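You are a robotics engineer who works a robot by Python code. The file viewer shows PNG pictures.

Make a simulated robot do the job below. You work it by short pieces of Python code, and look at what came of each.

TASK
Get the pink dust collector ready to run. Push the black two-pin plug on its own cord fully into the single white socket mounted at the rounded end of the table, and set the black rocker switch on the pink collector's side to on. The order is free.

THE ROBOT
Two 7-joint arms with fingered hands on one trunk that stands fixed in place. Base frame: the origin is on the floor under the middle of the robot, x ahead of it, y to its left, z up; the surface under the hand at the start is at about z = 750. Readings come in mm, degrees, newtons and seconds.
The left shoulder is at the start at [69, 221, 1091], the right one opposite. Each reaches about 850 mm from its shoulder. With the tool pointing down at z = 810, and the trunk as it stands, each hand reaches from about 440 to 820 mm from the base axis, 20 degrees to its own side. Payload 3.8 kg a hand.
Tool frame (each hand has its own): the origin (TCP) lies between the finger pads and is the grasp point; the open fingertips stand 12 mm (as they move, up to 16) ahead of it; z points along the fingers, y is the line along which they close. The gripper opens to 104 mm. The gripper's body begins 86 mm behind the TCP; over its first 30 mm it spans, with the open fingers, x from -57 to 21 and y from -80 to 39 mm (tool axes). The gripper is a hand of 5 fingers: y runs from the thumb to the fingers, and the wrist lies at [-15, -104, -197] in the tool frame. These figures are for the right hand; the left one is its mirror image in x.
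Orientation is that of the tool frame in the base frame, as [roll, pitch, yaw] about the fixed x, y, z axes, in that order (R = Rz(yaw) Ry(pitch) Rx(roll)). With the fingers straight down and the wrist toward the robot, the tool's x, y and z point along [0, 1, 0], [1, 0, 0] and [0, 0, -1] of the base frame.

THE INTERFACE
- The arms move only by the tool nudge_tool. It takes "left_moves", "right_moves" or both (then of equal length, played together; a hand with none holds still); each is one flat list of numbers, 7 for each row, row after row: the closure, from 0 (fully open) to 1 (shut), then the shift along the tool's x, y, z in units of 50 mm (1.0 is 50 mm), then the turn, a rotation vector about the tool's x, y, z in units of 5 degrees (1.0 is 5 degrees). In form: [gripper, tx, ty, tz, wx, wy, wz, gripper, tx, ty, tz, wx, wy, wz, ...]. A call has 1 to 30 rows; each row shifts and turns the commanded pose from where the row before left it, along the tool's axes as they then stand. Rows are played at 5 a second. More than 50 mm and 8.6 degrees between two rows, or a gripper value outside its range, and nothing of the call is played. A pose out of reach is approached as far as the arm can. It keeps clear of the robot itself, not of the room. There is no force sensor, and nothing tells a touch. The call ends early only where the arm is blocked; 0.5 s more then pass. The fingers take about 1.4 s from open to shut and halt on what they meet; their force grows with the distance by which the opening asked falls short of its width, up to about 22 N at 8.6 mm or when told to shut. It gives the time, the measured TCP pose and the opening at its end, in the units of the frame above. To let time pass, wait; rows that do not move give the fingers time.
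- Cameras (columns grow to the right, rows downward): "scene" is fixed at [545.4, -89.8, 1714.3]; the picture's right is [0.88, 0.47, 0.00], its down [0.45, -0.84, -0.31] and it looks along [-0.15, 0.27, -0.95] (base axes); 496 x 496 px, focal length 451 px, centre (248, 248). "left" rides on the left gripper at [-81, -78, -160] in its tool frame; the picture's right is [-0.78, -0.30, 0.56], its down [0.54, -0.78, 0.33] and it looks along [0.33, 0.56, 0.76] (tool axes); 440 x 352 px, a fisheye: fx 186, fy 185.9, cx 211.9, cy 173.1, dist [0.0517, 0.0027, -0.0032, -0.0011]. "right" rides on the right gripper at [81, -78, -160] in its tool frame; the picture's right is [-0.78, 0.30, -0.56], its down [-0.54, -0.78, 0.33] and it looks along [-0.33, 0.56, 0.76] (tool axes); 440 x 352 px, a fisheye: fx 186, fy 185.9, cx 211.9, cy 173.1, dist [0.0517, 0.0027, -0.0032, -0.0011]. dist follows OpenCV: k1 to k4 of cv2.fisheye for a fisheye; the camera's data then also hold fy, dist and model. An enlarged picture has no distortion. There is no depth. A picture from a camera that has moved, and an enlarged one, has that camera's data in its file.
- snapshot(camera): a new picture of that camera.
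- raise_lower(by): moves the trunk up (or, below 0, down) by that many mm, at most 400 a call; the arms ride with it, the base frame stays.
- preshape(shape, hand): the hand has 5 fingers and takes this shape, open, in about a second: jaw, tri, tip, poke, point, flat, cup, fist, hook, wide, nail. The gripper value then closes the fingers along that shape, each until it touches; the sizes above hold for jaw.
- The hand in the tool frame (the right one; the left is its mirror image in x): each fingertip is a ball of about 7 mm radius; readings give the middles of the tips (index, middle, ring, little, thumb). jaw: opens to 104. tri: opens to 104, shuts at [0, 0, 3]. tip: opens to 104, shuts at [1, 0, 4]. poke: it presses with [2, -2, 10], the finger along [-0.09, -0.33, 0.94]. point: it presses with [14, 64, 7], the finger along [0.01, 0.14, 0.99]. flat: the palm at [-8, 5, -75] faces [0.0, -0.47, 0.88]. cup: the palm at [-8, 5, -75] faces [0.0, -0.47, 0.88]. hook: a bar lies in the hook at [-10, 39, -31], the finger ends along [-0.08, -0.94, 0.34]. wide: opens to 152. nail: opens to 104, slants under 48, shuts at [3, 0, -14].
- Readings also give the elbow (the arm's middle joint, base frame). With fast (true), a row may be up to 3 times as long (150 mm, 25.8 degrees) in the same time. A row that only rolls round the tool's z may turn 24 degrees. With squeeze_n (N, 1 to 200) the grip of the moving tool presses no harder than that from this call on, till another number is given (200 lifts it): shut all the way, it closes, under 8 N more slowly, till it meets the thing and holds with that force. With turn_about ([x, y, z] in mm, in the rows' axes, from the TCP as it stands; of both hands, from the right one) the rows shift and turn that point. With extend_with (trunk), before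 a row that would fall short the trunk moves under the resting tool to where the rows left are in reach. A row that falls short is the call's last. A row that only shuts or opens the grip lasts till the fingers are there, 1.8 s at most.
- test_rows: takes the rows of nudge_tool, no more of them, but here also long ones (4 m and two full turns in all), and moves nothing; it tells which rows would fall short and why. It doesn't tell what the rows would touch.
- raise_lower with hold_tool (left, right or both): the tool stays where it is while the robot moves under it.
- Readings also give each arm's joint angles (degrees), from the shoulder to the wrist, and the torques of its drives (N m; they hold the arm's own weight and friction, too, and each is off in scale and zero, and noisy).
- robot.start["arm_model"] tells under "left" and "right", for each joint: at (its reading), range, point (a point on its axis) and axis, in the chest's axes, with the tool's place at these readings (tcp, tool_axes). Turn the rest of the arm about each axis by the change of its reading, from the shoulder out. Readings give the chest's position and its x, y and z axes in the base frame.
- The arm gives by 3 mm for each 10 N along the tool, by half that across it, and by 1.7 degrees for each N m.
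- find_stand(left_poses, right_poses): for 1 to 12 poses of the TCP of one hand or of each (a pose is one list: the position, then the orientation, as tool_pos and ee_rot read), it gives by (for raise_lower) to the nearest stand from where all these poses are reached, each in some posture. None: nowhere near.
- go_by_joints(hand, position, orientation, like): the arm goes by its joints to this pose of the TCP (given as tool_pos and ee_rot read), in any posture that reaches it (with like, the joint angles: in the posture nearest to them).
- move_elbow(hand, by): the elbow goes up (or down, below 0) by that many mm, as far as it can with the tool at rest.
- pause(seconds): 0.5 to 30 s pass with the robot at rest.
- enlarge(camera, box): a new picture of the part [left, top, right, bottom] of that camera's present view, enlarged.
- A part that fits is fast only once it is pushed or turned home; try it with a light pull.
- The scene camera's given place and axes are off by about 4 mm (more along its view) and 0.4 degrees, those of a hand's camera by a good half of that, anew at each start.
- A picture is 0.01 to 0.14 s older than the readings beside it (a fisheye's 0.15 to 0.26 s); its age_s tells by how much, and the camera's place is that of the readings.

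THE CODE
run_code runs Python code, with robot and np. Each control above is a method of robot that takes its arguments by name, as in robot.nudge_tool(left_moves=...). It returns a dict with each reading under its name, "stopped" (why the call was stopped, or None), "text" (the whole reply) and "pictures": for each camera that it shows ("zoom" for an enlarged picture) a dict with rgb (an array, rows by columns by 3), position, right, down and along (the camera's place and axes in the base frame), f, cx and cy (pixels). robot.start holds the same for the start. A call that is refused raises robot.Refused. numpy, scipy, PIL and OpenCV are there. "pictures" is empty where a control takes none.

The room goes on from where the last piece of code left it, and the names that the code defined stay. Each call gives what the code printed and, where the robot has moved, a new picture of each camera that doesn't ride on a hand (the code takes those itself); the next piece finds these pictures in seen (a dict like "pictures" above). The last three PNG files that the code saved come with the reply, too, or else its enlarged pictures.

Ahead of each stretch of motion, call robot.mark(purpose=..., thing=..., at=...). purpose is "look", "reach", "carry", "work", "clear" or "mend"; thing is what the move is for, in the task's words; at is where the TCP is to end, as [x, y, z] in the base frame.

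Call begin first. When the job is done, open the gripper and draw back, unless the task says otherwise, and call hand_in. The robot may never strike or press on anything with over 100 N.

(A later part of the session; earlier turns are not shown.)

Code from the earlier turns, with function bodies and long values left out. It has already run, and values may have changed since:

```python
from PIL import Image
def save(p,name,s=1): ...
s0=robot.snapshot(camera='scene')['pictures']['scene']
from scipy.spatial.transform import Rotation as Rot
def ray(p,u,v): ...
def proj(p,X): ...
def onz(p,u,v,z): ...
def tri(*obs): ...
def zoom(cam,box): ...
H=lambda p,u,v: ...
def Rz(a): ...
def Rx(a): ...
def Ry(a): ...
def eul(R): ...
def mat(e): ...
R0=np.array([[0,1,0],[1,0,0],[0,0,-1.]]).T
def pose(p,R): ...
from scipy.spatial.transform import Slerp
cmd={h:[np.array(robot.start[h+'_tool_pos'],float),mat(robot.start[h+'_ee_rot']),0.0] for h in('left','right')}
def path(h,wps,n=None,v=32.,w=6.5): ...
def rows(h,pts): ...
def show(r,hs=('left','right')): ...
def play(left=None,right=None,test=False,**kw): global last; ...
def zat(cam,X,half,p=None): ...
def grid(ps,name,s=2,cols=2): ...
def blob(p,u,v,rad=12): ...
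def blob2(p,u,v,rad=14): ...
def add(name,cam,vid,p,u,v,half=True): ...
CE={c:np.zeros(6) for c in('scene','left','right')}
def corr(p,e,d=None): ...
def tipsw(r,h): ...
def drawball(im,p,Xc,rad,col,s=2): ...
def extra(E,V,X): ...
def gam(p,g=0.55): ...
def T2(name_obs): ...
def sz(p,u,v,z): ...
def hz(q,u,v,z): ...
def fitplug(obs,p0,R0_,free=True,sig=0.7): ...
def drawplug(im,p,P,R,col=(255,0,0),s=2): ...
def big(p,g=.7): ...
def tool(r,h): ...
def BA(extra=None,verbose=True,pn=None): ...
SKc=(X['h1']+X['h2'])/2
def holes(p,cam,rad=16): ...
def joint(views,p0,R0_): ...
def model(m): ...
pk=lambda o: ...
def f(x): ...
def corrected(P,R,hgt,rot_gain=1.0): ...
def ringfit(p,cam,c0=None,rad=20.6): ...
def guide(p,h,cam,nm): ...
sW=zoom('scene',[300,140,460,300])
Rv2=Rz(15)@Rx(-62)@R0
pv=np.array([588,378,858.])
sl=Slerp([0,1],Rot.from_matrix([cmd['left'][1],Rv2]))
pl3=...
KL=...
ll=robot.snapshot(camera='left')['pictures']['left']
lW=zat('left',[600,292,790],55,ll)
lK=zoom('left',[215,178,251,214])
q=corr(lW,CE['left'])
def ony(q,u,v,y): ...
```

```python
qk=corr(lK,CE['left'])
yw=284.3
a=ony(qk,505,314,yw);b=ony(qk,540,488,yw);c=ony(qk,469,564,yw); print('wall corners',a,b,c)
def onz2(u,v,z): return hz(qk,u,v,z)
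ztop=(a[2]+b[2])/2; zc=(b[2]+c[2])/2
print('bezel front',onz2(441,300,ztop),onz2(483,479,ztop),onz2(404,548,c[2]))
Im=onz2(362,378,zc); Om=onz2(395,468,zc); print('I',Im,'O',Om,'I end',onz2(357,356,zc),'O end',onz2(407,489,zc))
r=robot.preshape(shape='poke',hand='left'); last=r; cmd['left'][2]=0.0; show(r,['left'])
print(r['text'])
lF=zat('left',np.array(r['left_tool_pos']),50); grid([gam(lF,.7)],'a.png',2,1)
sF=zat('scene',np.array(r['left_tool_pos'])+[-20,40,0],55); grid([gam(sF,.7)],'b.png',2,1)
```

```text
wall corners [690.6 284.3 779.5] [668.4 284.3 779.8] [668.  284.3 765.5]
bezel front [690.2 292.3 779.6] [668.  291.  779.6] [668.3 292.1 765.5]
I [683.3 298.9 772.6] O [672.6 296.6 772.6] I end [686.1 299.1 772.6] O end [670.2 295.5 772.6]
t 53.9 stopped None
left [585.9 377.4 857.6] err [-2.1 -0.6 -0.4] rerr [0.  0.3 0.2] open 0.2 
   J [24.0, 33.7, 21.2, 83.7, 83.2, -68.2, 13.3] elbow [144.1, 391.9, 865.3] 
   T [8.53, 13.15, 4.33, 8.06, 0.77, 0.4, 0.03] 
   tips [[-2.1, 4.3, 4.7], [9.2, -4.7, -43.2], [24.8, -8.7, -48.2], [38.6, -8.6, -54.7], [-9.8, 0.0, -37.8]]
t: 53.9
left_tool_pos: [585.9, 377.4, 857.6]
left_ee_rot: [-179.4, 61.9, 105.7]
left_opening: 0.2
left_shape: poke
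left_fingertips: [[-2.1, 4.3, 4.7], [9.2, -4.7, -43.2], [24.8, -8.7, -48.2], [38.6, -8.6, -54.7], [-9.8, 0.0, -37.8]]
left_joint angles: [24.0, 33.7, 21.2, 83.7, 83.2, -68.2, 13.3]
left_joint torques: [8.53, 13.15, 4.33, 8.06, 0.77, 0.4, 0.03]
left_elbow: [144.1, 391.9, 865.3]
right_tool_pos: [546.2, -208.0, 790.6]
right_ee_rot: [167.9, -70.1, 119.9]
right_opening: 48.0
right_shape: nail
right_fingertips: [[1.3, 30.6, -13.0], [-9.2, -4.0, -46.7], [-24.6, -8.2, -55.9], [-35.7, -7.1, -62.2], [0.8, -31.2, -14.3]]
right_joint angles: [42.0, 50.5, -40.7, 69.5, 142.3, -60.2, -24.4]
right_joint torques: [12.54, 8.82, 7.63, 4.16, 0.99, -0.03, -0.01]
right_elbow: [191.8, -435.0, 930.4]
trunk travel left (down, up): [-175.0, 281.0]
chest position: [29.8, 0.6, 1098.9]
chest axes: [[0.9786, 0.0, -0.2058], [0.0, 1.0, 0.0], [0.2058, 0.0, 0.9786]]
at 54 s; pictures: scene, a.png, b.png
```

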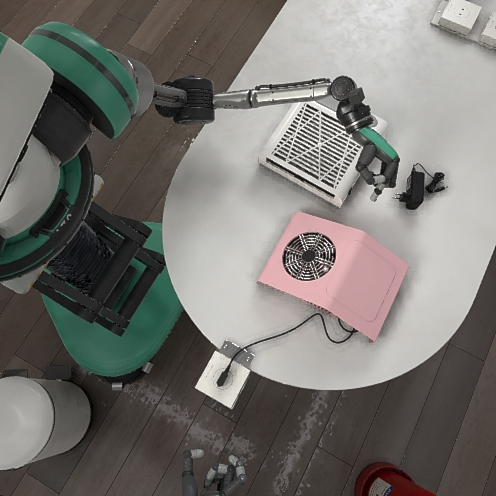

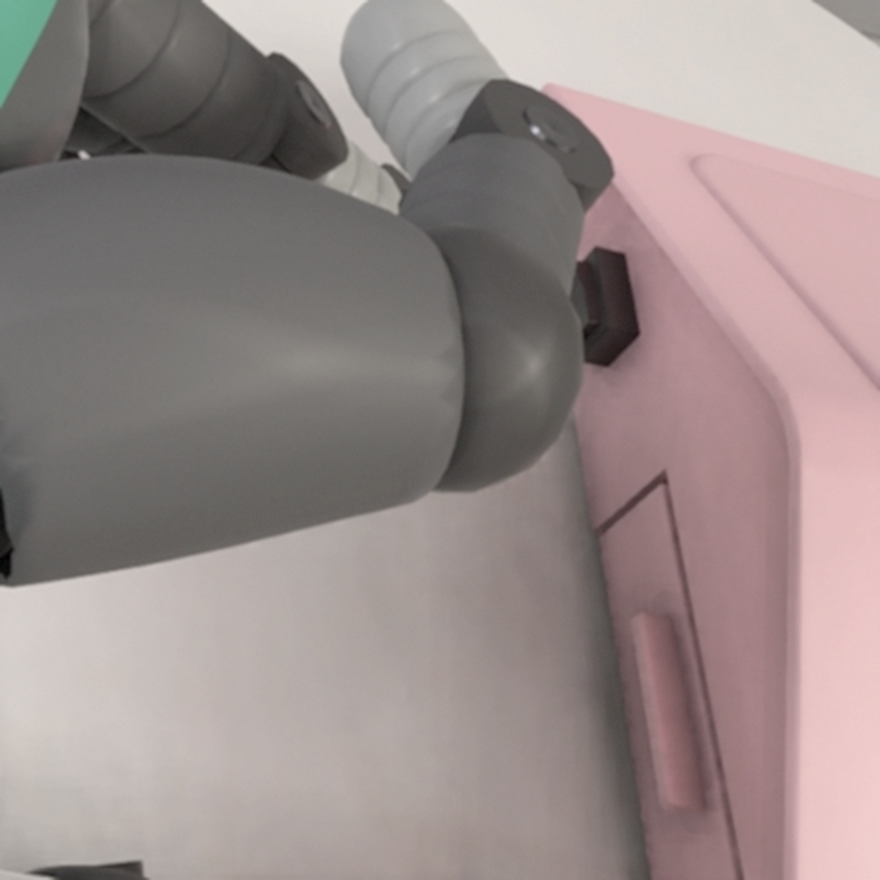

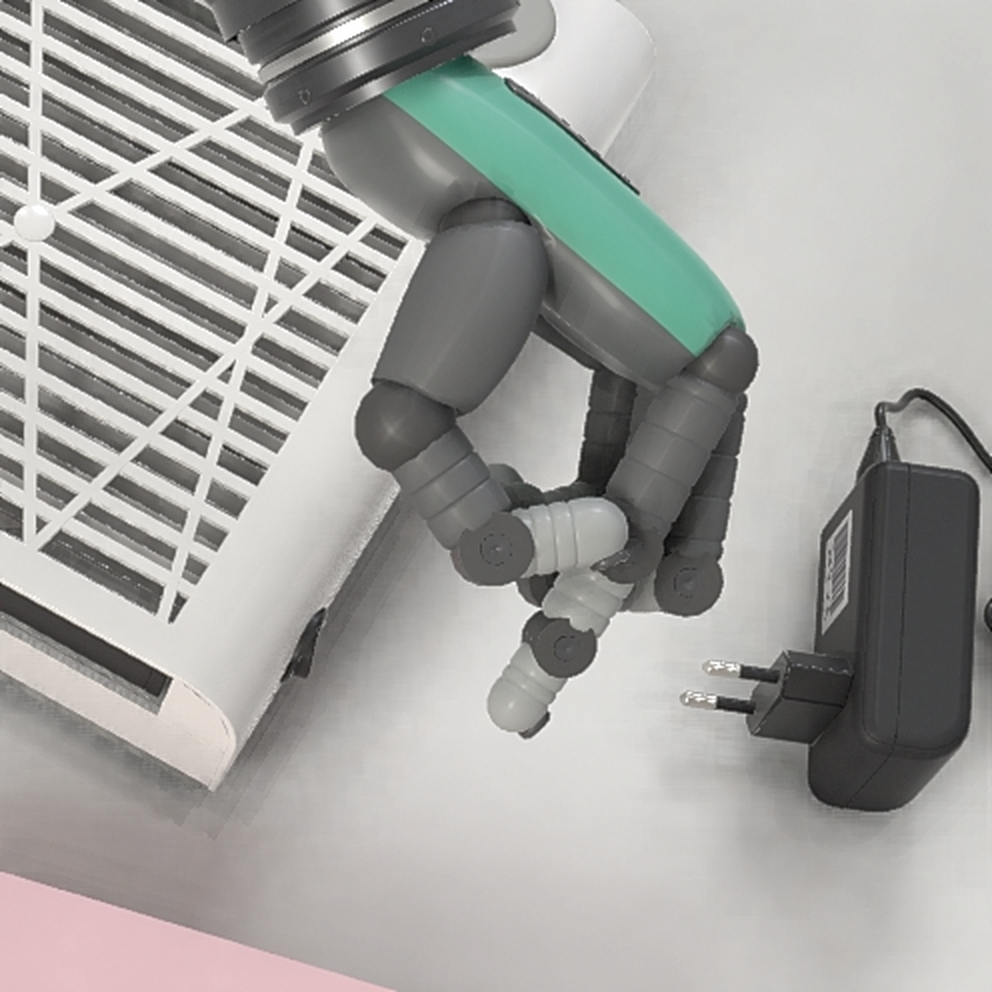

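```python
tp,tR=tool(last,'left')
for nm,a,b in [('thumb IP disk',(496,550),(548,129)),('thumb MCP ball',(403,427),(487,360)),('index PIP disk',(627,552),(313,104))]:
    W,e=T2([('scene',sF,*a),('left',lF,*b)]); print(nm,tR.T@(W-tp),e)
# overhang edge: scene silhouette line against left-camera edge
qs_=corr(sW,CE['scene'])
o1,d1=ray(qs_,(420+.5)/2-.5,(585+.5)/2-.5); o2,d2=ray(qs_,(678+.5)/2-.5,(779+.5)/2-.5); nrm=np.cross(d1,d2)
for uv in[(372,0),(520,190),(680,395),(830,585)]:
    o,d=ray(qk,(uv[0]+.5)/2-.5,(uv[1]+.5)/2-.5); print('overhang top edge',o+d*((o1-o)@nrm)/(d@nrm))
print('leg foot',hz(qk,192,188,750),hz(qk,331,217,750))
HP=dict(thumbIP=([-14,-25,-33],11),thumbIPtop=([-21,-25,-33],6.5),thumbtip=([-10,0,-38],8),thumbMCP=([-10,-43,-58],12),idxDIP=([-4,10,-10],9),idxPIP=([-7,13,-34],9.5),
        midPIP=([10,27,-24],9.5),midDIP=([10,2,-26],9),ringDIP=([26,-2,-31],9),ringPIP=([28,22,-32],9.5),litDIP=([41,-3,-38],9),litPIP=([45,15,-42],9),litMCP=([47,15,-78],11),heel=([40,-40,-120],18),wrist=([15,-104,-197],45))
tipL=np.array([-2.1,4.3,4.7]); ballP=np.array([684,301.5,772.6])
for yw_,rl_,pt_ in[(0,47,0),(-5,47,0),(0,50,0),(5,50,0),(0,50,8),(-5,48,8)]:
    Rq=Ry(pt_)@Rz(yw_)@Rx(-rl_)@R0; W={k:(ballP+Rq@(np.array(v[0])-tipL),v[1]) for k,v in HP.items()}
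    low=min((w[2]-r_,k) for k,(w,r_) in W.items())
    ov=min((np.hypot(max(w[1]-305,0),max(abs(w[2]-(804+(683-w[0])*.38))-2.5,0))-r_,k) for k,(w,r_) in W.items())
    print(yw_,rl_,pt_,'low',np.round(low[0],1),low[1],'overhang',np.round(ov[0],1),ov[1],'wrist',W['wrist'][0],np.linalg.norm(W['wrist'][0]-[69,221,1091]).round(),'heel',W['heel'][0],'litMCP',W['litMCP'][0],'finger',Rq@[9,-33,94])
```

```text
thumb IP disk [-40.5  -5.3 -32.1] [9.9, 9.9]
thumb MCP ball [-33.6 -31.8 -52.2] [8.1, 8.1]
index PIP disk [-16.7  21.1 -35. ] [3.4, 3.4]
overhang top edge [719.5 302.9 791.2]
overhang top edge [679.2 302.9 809.5]
overhang top edge [644.6 302.8 825.3]
overhang top edge [618.4 302.7 837.3]
leg foot [724.9 303.  750. ] [726.  284.3 750. ]
0 47 0 low 761.0 litPIP overhang 4.7 thumbIPtop wrist [575.7 460.7 897.7] 593.0 heel [639.7 421.4 826.9] litMCP [694.7 395.5 793.1] finger [-33.  -62.6 -70.7]
-5 47 0 low 761.0 litPIP overhang 6.6 idxDIP wrist [590.  469.5 897.7] 609.0 heel [650.3 424.8 826.9] litMCP [702.8 394.2 793.1] finger [-38.3 -59.5 -70.7]
0 50 0 low 757.5 litPIP overhang 6.8 thumbIPtop wrist [575.7 467.  889.2] 598.0 heel [639.7 424.1 820.5] litMCP [694.7 396.4 788.1] finger [-33.  -66.2 -67.3]
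5 50 0 low 757.5 litPIP overhang 4.2 thumbIPtop wrist [561.7 456.9 889.2] 582.0 heel [629.2 419.8 820.5] litMCP [686.4 397.  788.1] finger [-27.1 -68.8 -67.3]
0 50 8 low 756.1 litPIP overhang 6.7 thumbIPtop wrist [593.  467.  903.1] 609.0 heel [646.8 424.1 826.2] litMCP [696.8 396.4 786.5] finger [-42.  -66.2 -62.1]
-5 48 8 low 757.6 litPIP overhang 7.2 idxDIP wrist [608.1 471.7 906.7] 622.0 heel [658.  425.7 828.9] litMCP [705.3 394.5 788.6] finger [-47.7 -60.7 -63.6]
at 54 s; pictures: none, as the robot has not moved
```

```python
lF=zat('left',tp+tR@[-10,-5,-25],62); sF=zat('scene',tp+[-20,40,0],50)
for p,cam,nm in((lF,'left','a.png'),(sF,'scene','b.png')):
    im=big(p); q=corr(p,CE[cam])
    for T in tipsw(last,'left')[[0,4]]: drawball(im,q,T,7,(0,255,0))
    Image.fromarray(im).save(nm)
```

```text
at 54 s; pictures: a.png, b.png
```

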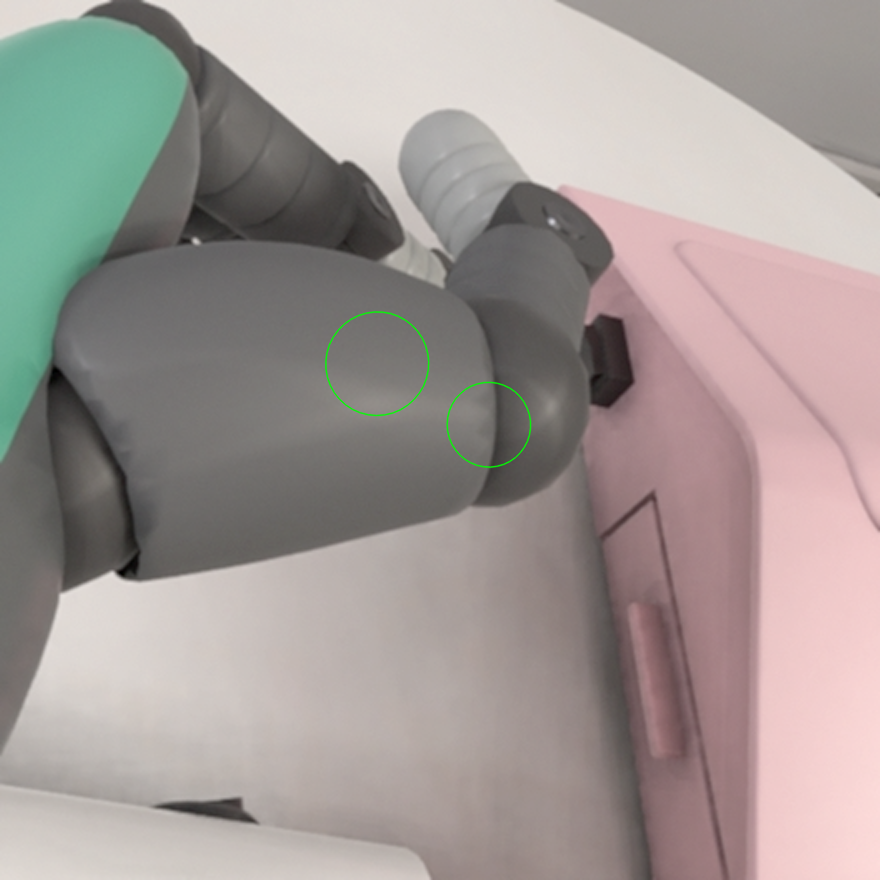

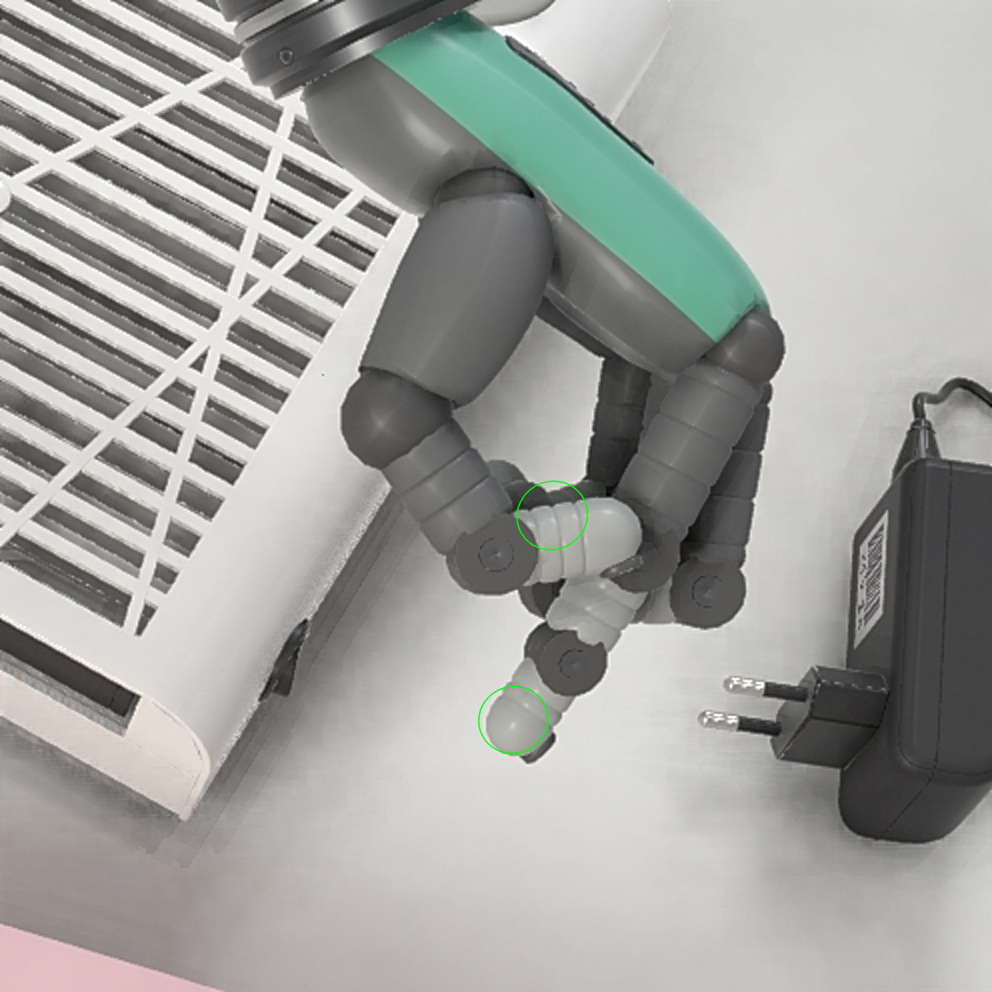

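```python
Rk=Rz(-2)@Rx(-49)@R0
def tcp_for(ball,Rq): return np.array(ball)-Rq@tipL
ballPre=np.array([684,324,781.])
sl=Slerp([0,1],Rot.from_matrix([cmd['left'][1],Rk]))
pl4=path('left',[(tcp_for([655,340,822],Rk),sl(0.7).as_matrix(),0.0),(tcp_for(ballPre,Rk),Rk,0.0)],v=22)
print(len(pl4))
def boxd(w,lo,hi): return np.linalg.norm(np.maximum(np.maximum(np.array(lo)-w,w-np.array(hi)),0))
for p_,R_,g_ in pl4:
    W={k:(p_+R_@np.array(v[0]),v[1]) for k,v in HP.items()}
    print(p_,'adapter',round(min(boxd(w,[630,435,750],[705,525,800])-r_ for w,r_ in W.values())),'white',round(min(boxd(w,[330,370,750],[548,600,812])-r_ for w,r_ in W.values())),'pink',round(min(boxd(w,[457,120,750],[730,305,min(838,812+(683-w[0])*.45)])-r_ for w,r_ in W.values())),'table',round(min(w[2]-r_ for w,r_ in W.values())-750))
r=play(left=pl4+[(tcp_for([684,298,772.6],Rk),Rk,0.0)],test=True)
```

```text
9
[592.3 375.8 856.9] adapter 44 white 30 pink 75 table 79
[604.7 369.4 852.6] adapter 33 white 40 pink 67 table 76
[620.7 361.1 845. ] adapter 24 white 48 pink 57 table 71
[635.3 353.4 835.9] adapter 22 white 51 pink 48 table 64
[648.5 346.3 825.5] adapter 22 white 57 pink 40 table 56
[660.4 339.9 813.6] adapter 15 white 64 pink 32 table 45
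[670.9 334.1 798.7] adapter 6 white 58 pink 25 table 32
[677.8 330.3 786.7] adapter 5 white 52 pink 21 table 21
[679.9 329.1 782.5] adapter 6 white 50 pink 20 table 17
every row is in reach
left fingertips at the last pose, as now bent (base frame): [[682.0, 298.0, 774.0], [676.0, 341.0, 797.0], [672.0, 357.0, 789.0], [672.0, 370.0, 783.0], [679.0, 325.0, 808.0]]
at 54 s; pictures: scene
```

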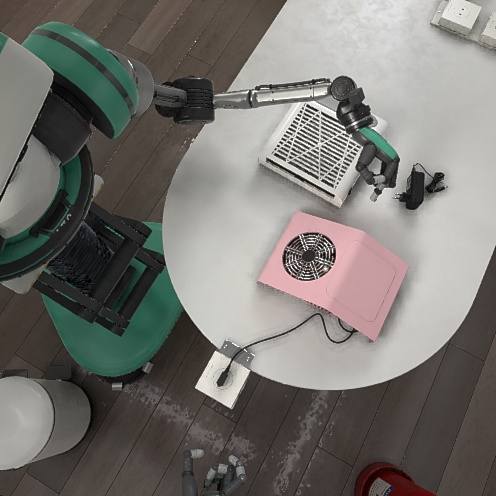

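```python
ballPre=np.array([684,319,783.])
pl4=path('left',[(tcp_for([655,332,826],Rk),sl(0.75).as_matrix(),0.0),(tcp_for(ballPre,Rk),Rk,0.0)],v=22)
robot.mark(purpose='reach',thing='black rocker switch on the pink collector',at=[float(x) for x in tcp_for(ballPre,Rk)])
r=play(left=pl4)
print(tipsw(last,'left')[[0,4]])
ll=robot.snapshot(camera='left')['pictures']['left']
lK2=zat('left',[675,300,785],40,ll); sK=zat('scene',[675,350,800],50)
for p,cam,nm in((lK2,'left','a.png'),(sK,'scene','b.png')):
    im=big(p,.65); q=corr(p,CE[cam])
    for T in tipsw(last,'left')[[0,4]]: drawball(im,q,T,7,(0,255,0))
    drawball(im,q,Im,1.5,(255,0,0)); drawball(im,q,Om,1.5,(0,0,255))
    Image.fromarray(im).save(nm)
```

```text
t 56.9 stopped None
left [678.4 324.3 785.5] err [-1.5  0.2  1. ] rerr [ 0.  -0.   0.3] open 0.2 
   J [58.7, 28.4, -1.3, 38.7, 76.6, -70.7, -16.4] elbow [275.8, 359.8, 937.4] 
   T [13.44, 6.82, 2.44, 8.7, 0.78, 0.13, 0.12] 
   tips [[-2.5, 0.0, 3.3], [8.3, -3.9, -47.4], [24.8, -6.8, -54.7], [36.5, -8.9, -61.7], [-6.3, -4.3, -41.0]]
[[678.3 320.2 785.2]
 [674.9 351.2 817.2]]
at 57 s; pictures: scene, a.png, b.png
```

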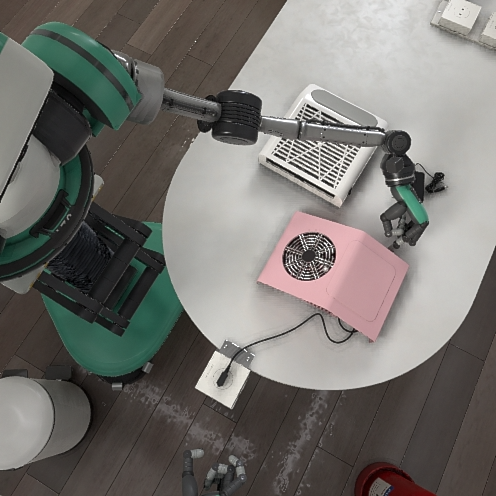

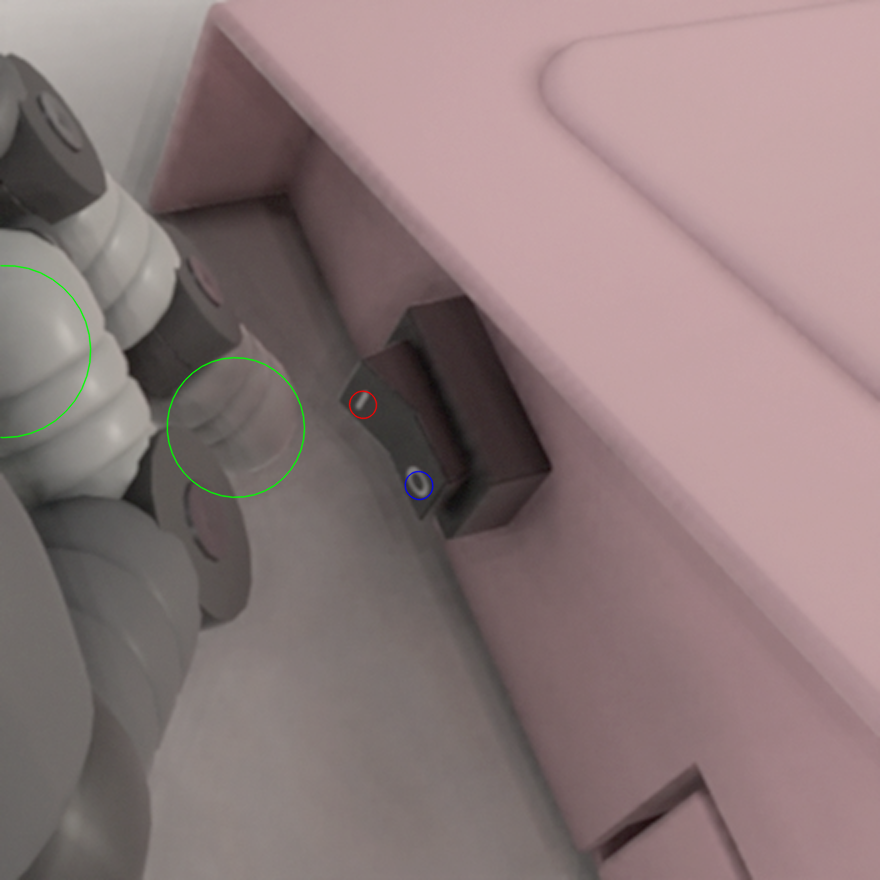

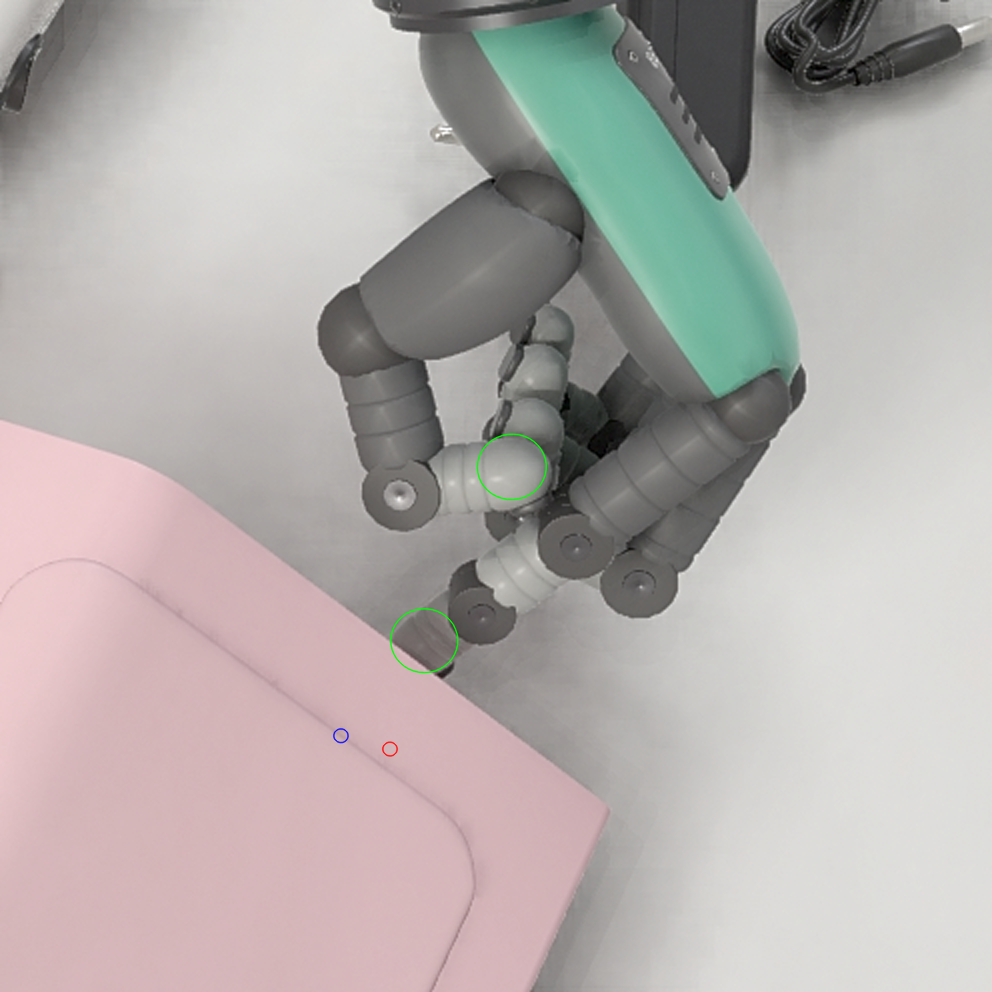

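```python
tp,tR=tool(last,'left')
Im2,e=T2([('left',lK,362,378),('left',lK2,363,401)]); print('I',Im2,e)
print('O',T2([('left',lK,395,468),('left',lK2,418,483)]))
print('bezel',T2([('left',lK,540,488),('left',lK2,551,469)]),T2([('left',lK,441,300),('left',lK2,409,309)]),T2([('left',lK,469,564),('left',lK2,507,526)]))
D={}
for nm,a,b in [('thumbIP',(400,494),(203,520)),('idxDIP',(482,613),(205,280)),('idxPIP',(575,545),(60,122))]:
    W,e=T2([('scene',sK,*a),('left',lK2,*b)]); D[nm]=tR.T@(W-tp); print(nm,W,D[nm],e)
tipL=np.array([-2.3,0.3,3.6])
for yw_,rl_ in[(-2,49),(-7,49),(-7,51),(-10,50)]:
    Rq=Rz(yw_)@Rx(-rl_)@R0; p_=tcp_for([683.8,302,773.5],Rq); out=[]
    for nm,rad in(('thumbIP',8.2),('idxDIP',7.5),('idxPIP',8.2)):
        pts=[p_+Rq@(D[nm]+[dx,rad*np.cos(t),rad*np.sin(t)]) for t in np.linspace(0,6.28,24) for dx in(0,4,8,12,16)]
        out.append(round(min(np.hypot(max(w[1]-303.5,0),max(abs(w[2]-(807.5+(679.2-w[0])*.456))-2.5,0)) for w in pts),1))
    w=p_+Rq@[15,-104,-197]
    print(yw_,rl_,out,'wrist dist',np.linalg.norm(w-[69,221,1091]).round(),'low',round(min((p_+Rq@np.array(v[0]))[2]-v[1] for v in HP.values()),1))
```

```text
I [684.1 298.2 771.7] [0.0, 0.0]
O (array([673. , 296.2, 772.1]), [0.0, 0.0])
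bezel (array([667.9, 285. , 780.4]), [0.2, 0.2]) (array([690.4, 292.2, 779.5]), [0.0, 0.0]) (array([668.2, 284.2, 765.3]), [0.0, 0.0])
thumbIP [658.2 337.4 811. ] [-11.1 -20.6 -26.2] [1.0, 1.0]
idxDIP [685.3 324.9 802.2] [-12.1   6.9 -11.6] [0.9, 0.9]
idxPIP [694.  340.4 819.9] [-15.1  15.1 -35.1] [0.8, 0.8]
-2 49 [np.float64(17.4), np.float64(6.3), np.float64(12.8)] wrist dist 606.0 low 758.7
-7 49 [np.float64(17.8), np.float64(5.3), np.float64(11.6)] wrist dist 622.0 low 758.7
-7 51 [np.float64(18.7), np.float64(5.8), np.float64(12.5)] wrist dist 626.0 low 756.4
-10 50 [np.float64(18.5), np.float64(5.0), np.float64(11.3)] wrist dist 634.0 low 757.6
at 57 s; pictures: none, as the robot has not moved
```

```python
ball0=tipsw(last,'left')[0]; p,Rc,g=cmd['left']
Rk2=Rz(2)@Rc; off=(p+Rc@tipL)-ball0; print(off)
def at_ball(b): return tcp_for(np.array(b)+off*0.8,Rk2)
pk0=robot.enlarge(camera='scene',box=[250,200,420,370])['pictures']['zoom']
robot.mark(purpose='work',thing='black rocker switch on the pink collector',at=[float(x) for x in at_ball([683,299.5,772.8])])
pts=path('left',[(at_ball([683,310,773]),Rk2,0.0)],n=4)+[(at_ball([683,y,772.8]),Rk2,0.0) for y in(307,304.5,302,300.3,299.5)]
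r=play(left=pts)
print(tipsw(last,'left')[0])
lK3=zat('left',[680,298,778],30); pk1=robot.enlarge(camera='scene',box=[250,200,420,370])['pictures']['zoom']
grid([gam(lK3,.55)],'a.png',2,1); grid([pk0,pk1],'b.png',1,2)
```

```text
[ 1.7 -0.3 -1.3]
t 59.1 stopped None
left [683.7 304.9 773. ] err [-0.4  1.4  0.7] rerr [ 0.1  0.1 -0.1] open 0.2 
   J [55.8, 26.6, -1.4, 42.5, 75.4, -67.4, -13.6] elbow [271.6, 349.4, 921.8] 
   T [13.21, 4.99, 1.73, 9.01, 0.96, -0.04, 0.09] 
   tips [[-2.2, 1.7, 3.7], [8.3, -3.9, -47.4], [24.8, -6.8, -54.7], [36.5, -8.9, -61.7], [-6.3, -4.3, -41.0]]
[685.4 300.7 772.2]
at 59 s; pictures: scene, a.png, b.png
```

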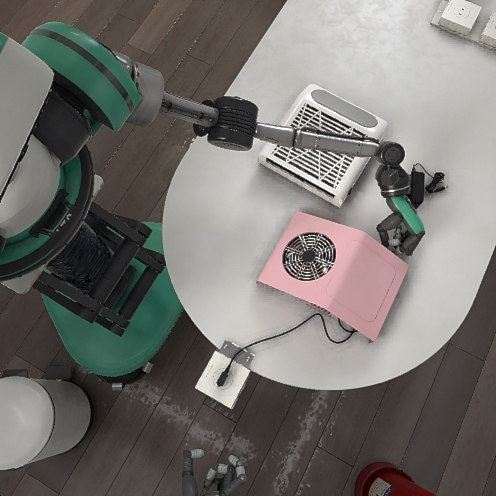

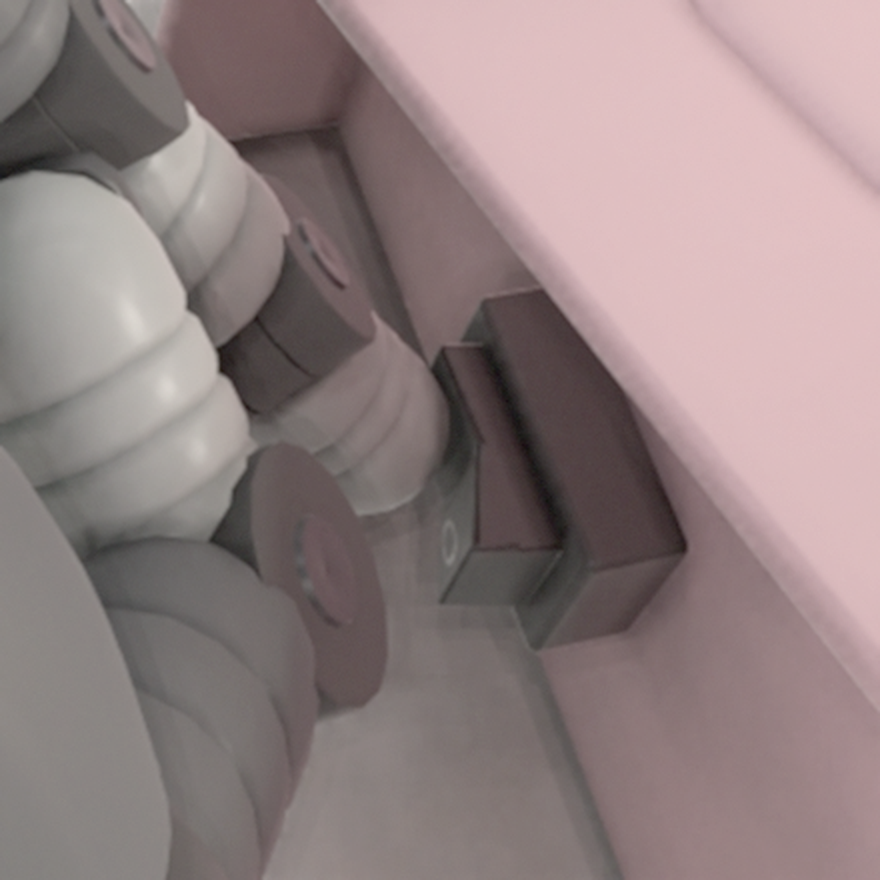

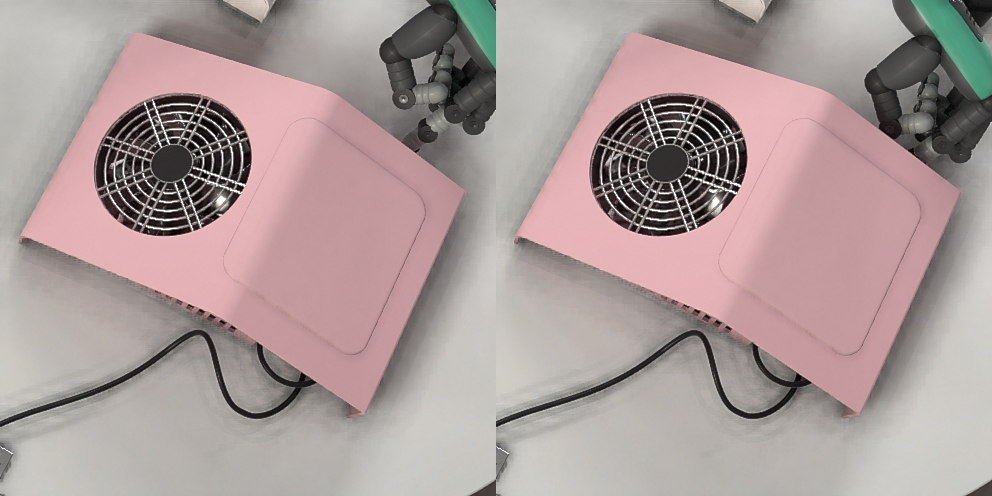

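```python
Rend=Rz(8)@Rx(-55)@R0; pend=np.array([605,372,885.])
robot.mark(purpose='clear',thing='black rocker switch on the pink collector',at=[float(x) for x in pend])
pts=path('left',[(at_ball([682,317,779]),Rk2,0.0),(at_ball([660,334,826]),Rk2,0.0),(pend,Rend,0.0)],v=22)
r=play(left=pts)
lK4=zat('left',[680,296,775],18); 
f1=zoom('scene',[275,222,345,292])
rE=zat('right',SKc+[0,0,10],30)
sE=robot.snapshot(camera='scene')['pictures']['scene']
grid([gam(lK4,.55)],'a.png',2,1); grid([gam(rE,.85)],'b.png',2,1); grid([s0,sE],'c.png',1,2)
```

```text
t 62.4 stopped None
left [602.5 372.7 884.9] err [-2.5  0.7 -0.1] rerr [-0.   0.1 -0.2] open 0.2 
   J [35.1, 37.8, 14.2, 78.1, 81.0, -74.9, 10.9] elbow [182.9, 406.6, 896.6] 
   T [10.56, 11.62, 4.03, 8.09, 0.71, 0.58, 0.08] 
   tips [[-1.9, -0.3, 3.1], [8.3, -3.9, -47.4], [24.8, -6.8, -54.7], [36.5, -8.9, -61.7], [-6.3, -4.3, -41.0]]
at 62 s; pictures: scene, a.png, b.png, c.png
```

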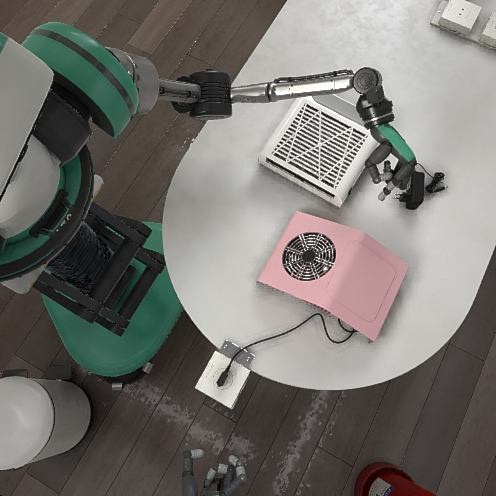

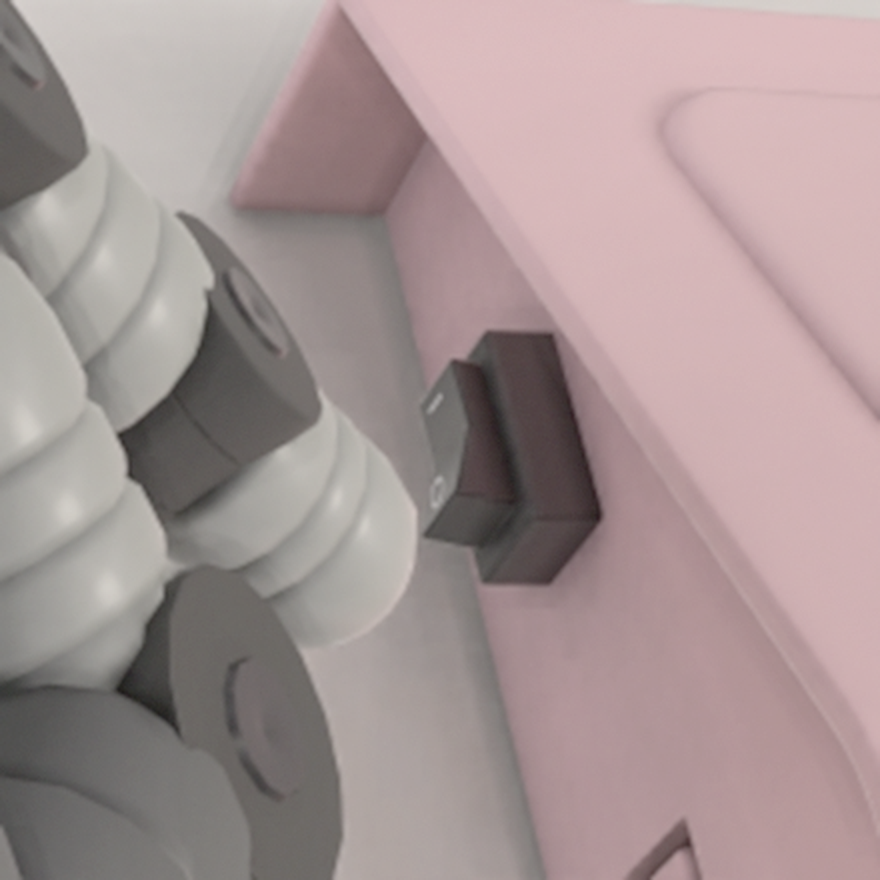

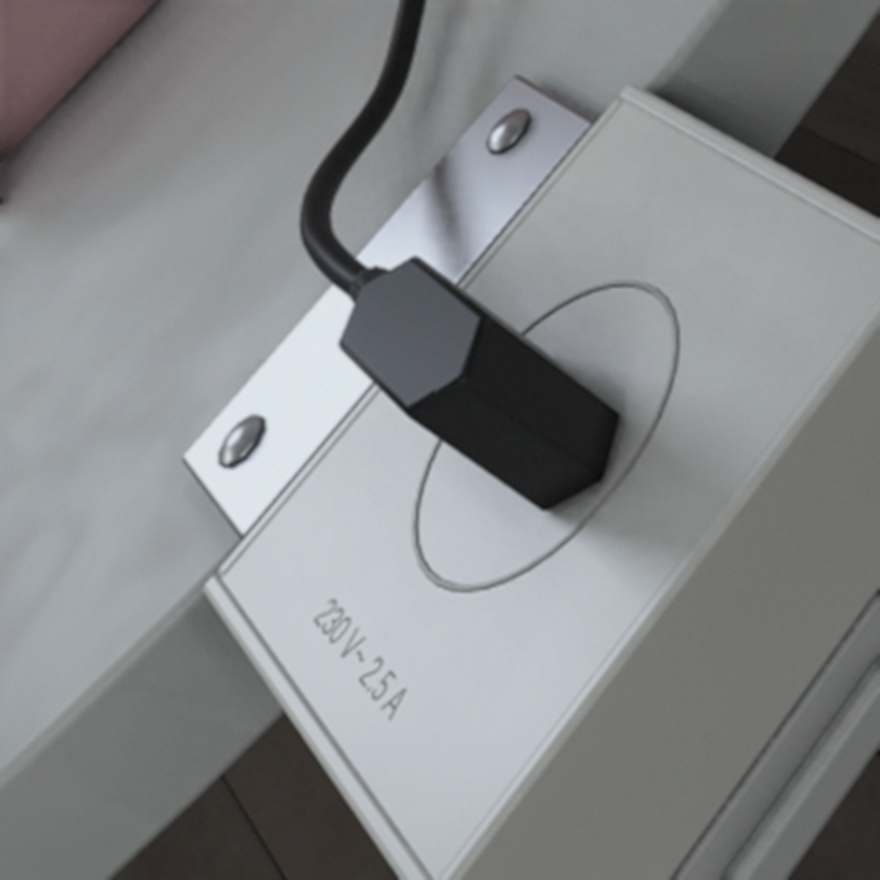

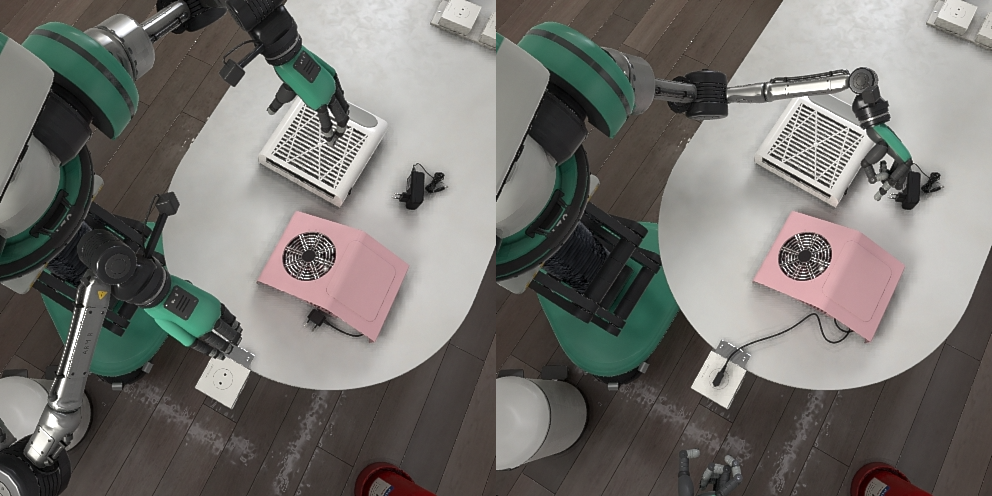

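```python
robot.mark(purpose='clear',thing='hands, job done',at=[float(x) for x in pend])
r=robot.preshape(shape='jaw',hand='left'); last=r
f2=zoom('scene',[275,222,345,292])
p,Rc,g=cmd['right']; r=play(right=[(p,Rc,0.0)]); print(r['left_opening'],r['right_opening'])
f3=zoom('scene',[275,222,345,292])
lK5=zat('left',[680,296,775],18)
grid([f1,f2,f3],'a.png',1,3); grid([gam(lK5,.55)],'b.png',1,1)
```

```text
t 64.5 stopped None
right [ 546.3 -208.1  790.5] err [-1.7 -3.1  0.5] rerr [-0.2  0.3 -0.1] open 102.3 
   J [42.0, 50.5, -40.6, 69.5, 142.3, -60.2, -24.4] elbow [191.8, -435.0, 930.4] 
   T [12.69, 8.41, 7.0, 3.4, 1.02, -0.1, -0.02] 
   tips [[-0.8, 56.5, 2.0], [-9.2, -4.0, -46.7], [-24.6, -8.2, -55.9], [-35.7, -7.1, -62.2], [0.0, -59.6, 2.0]]
96.0 102.3
at 65 s; pictures: scene, a.png, b.png
```

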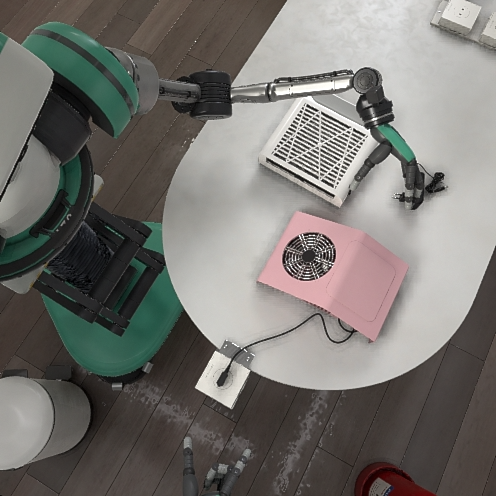

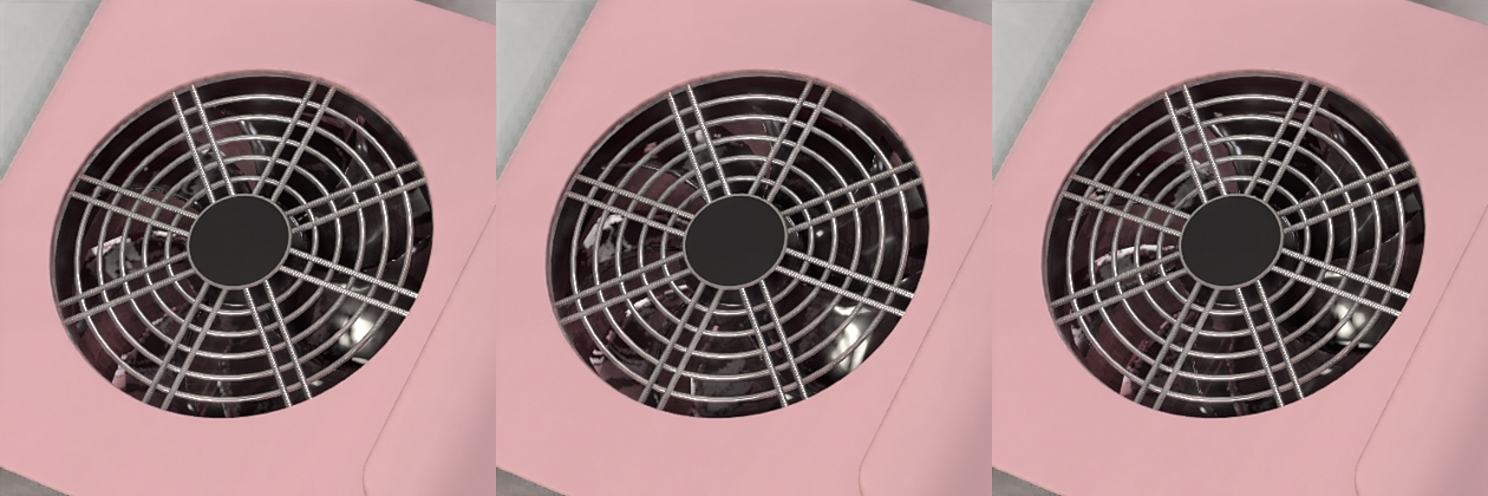

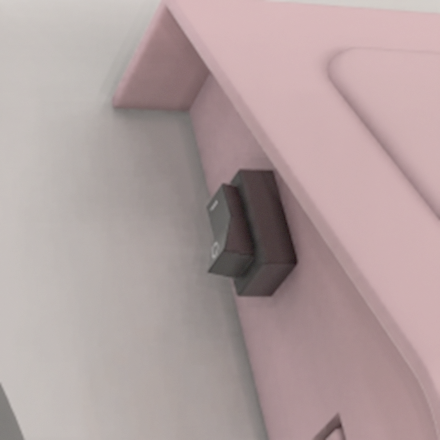

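Request:
hand_in()

```text
Handed in.
```

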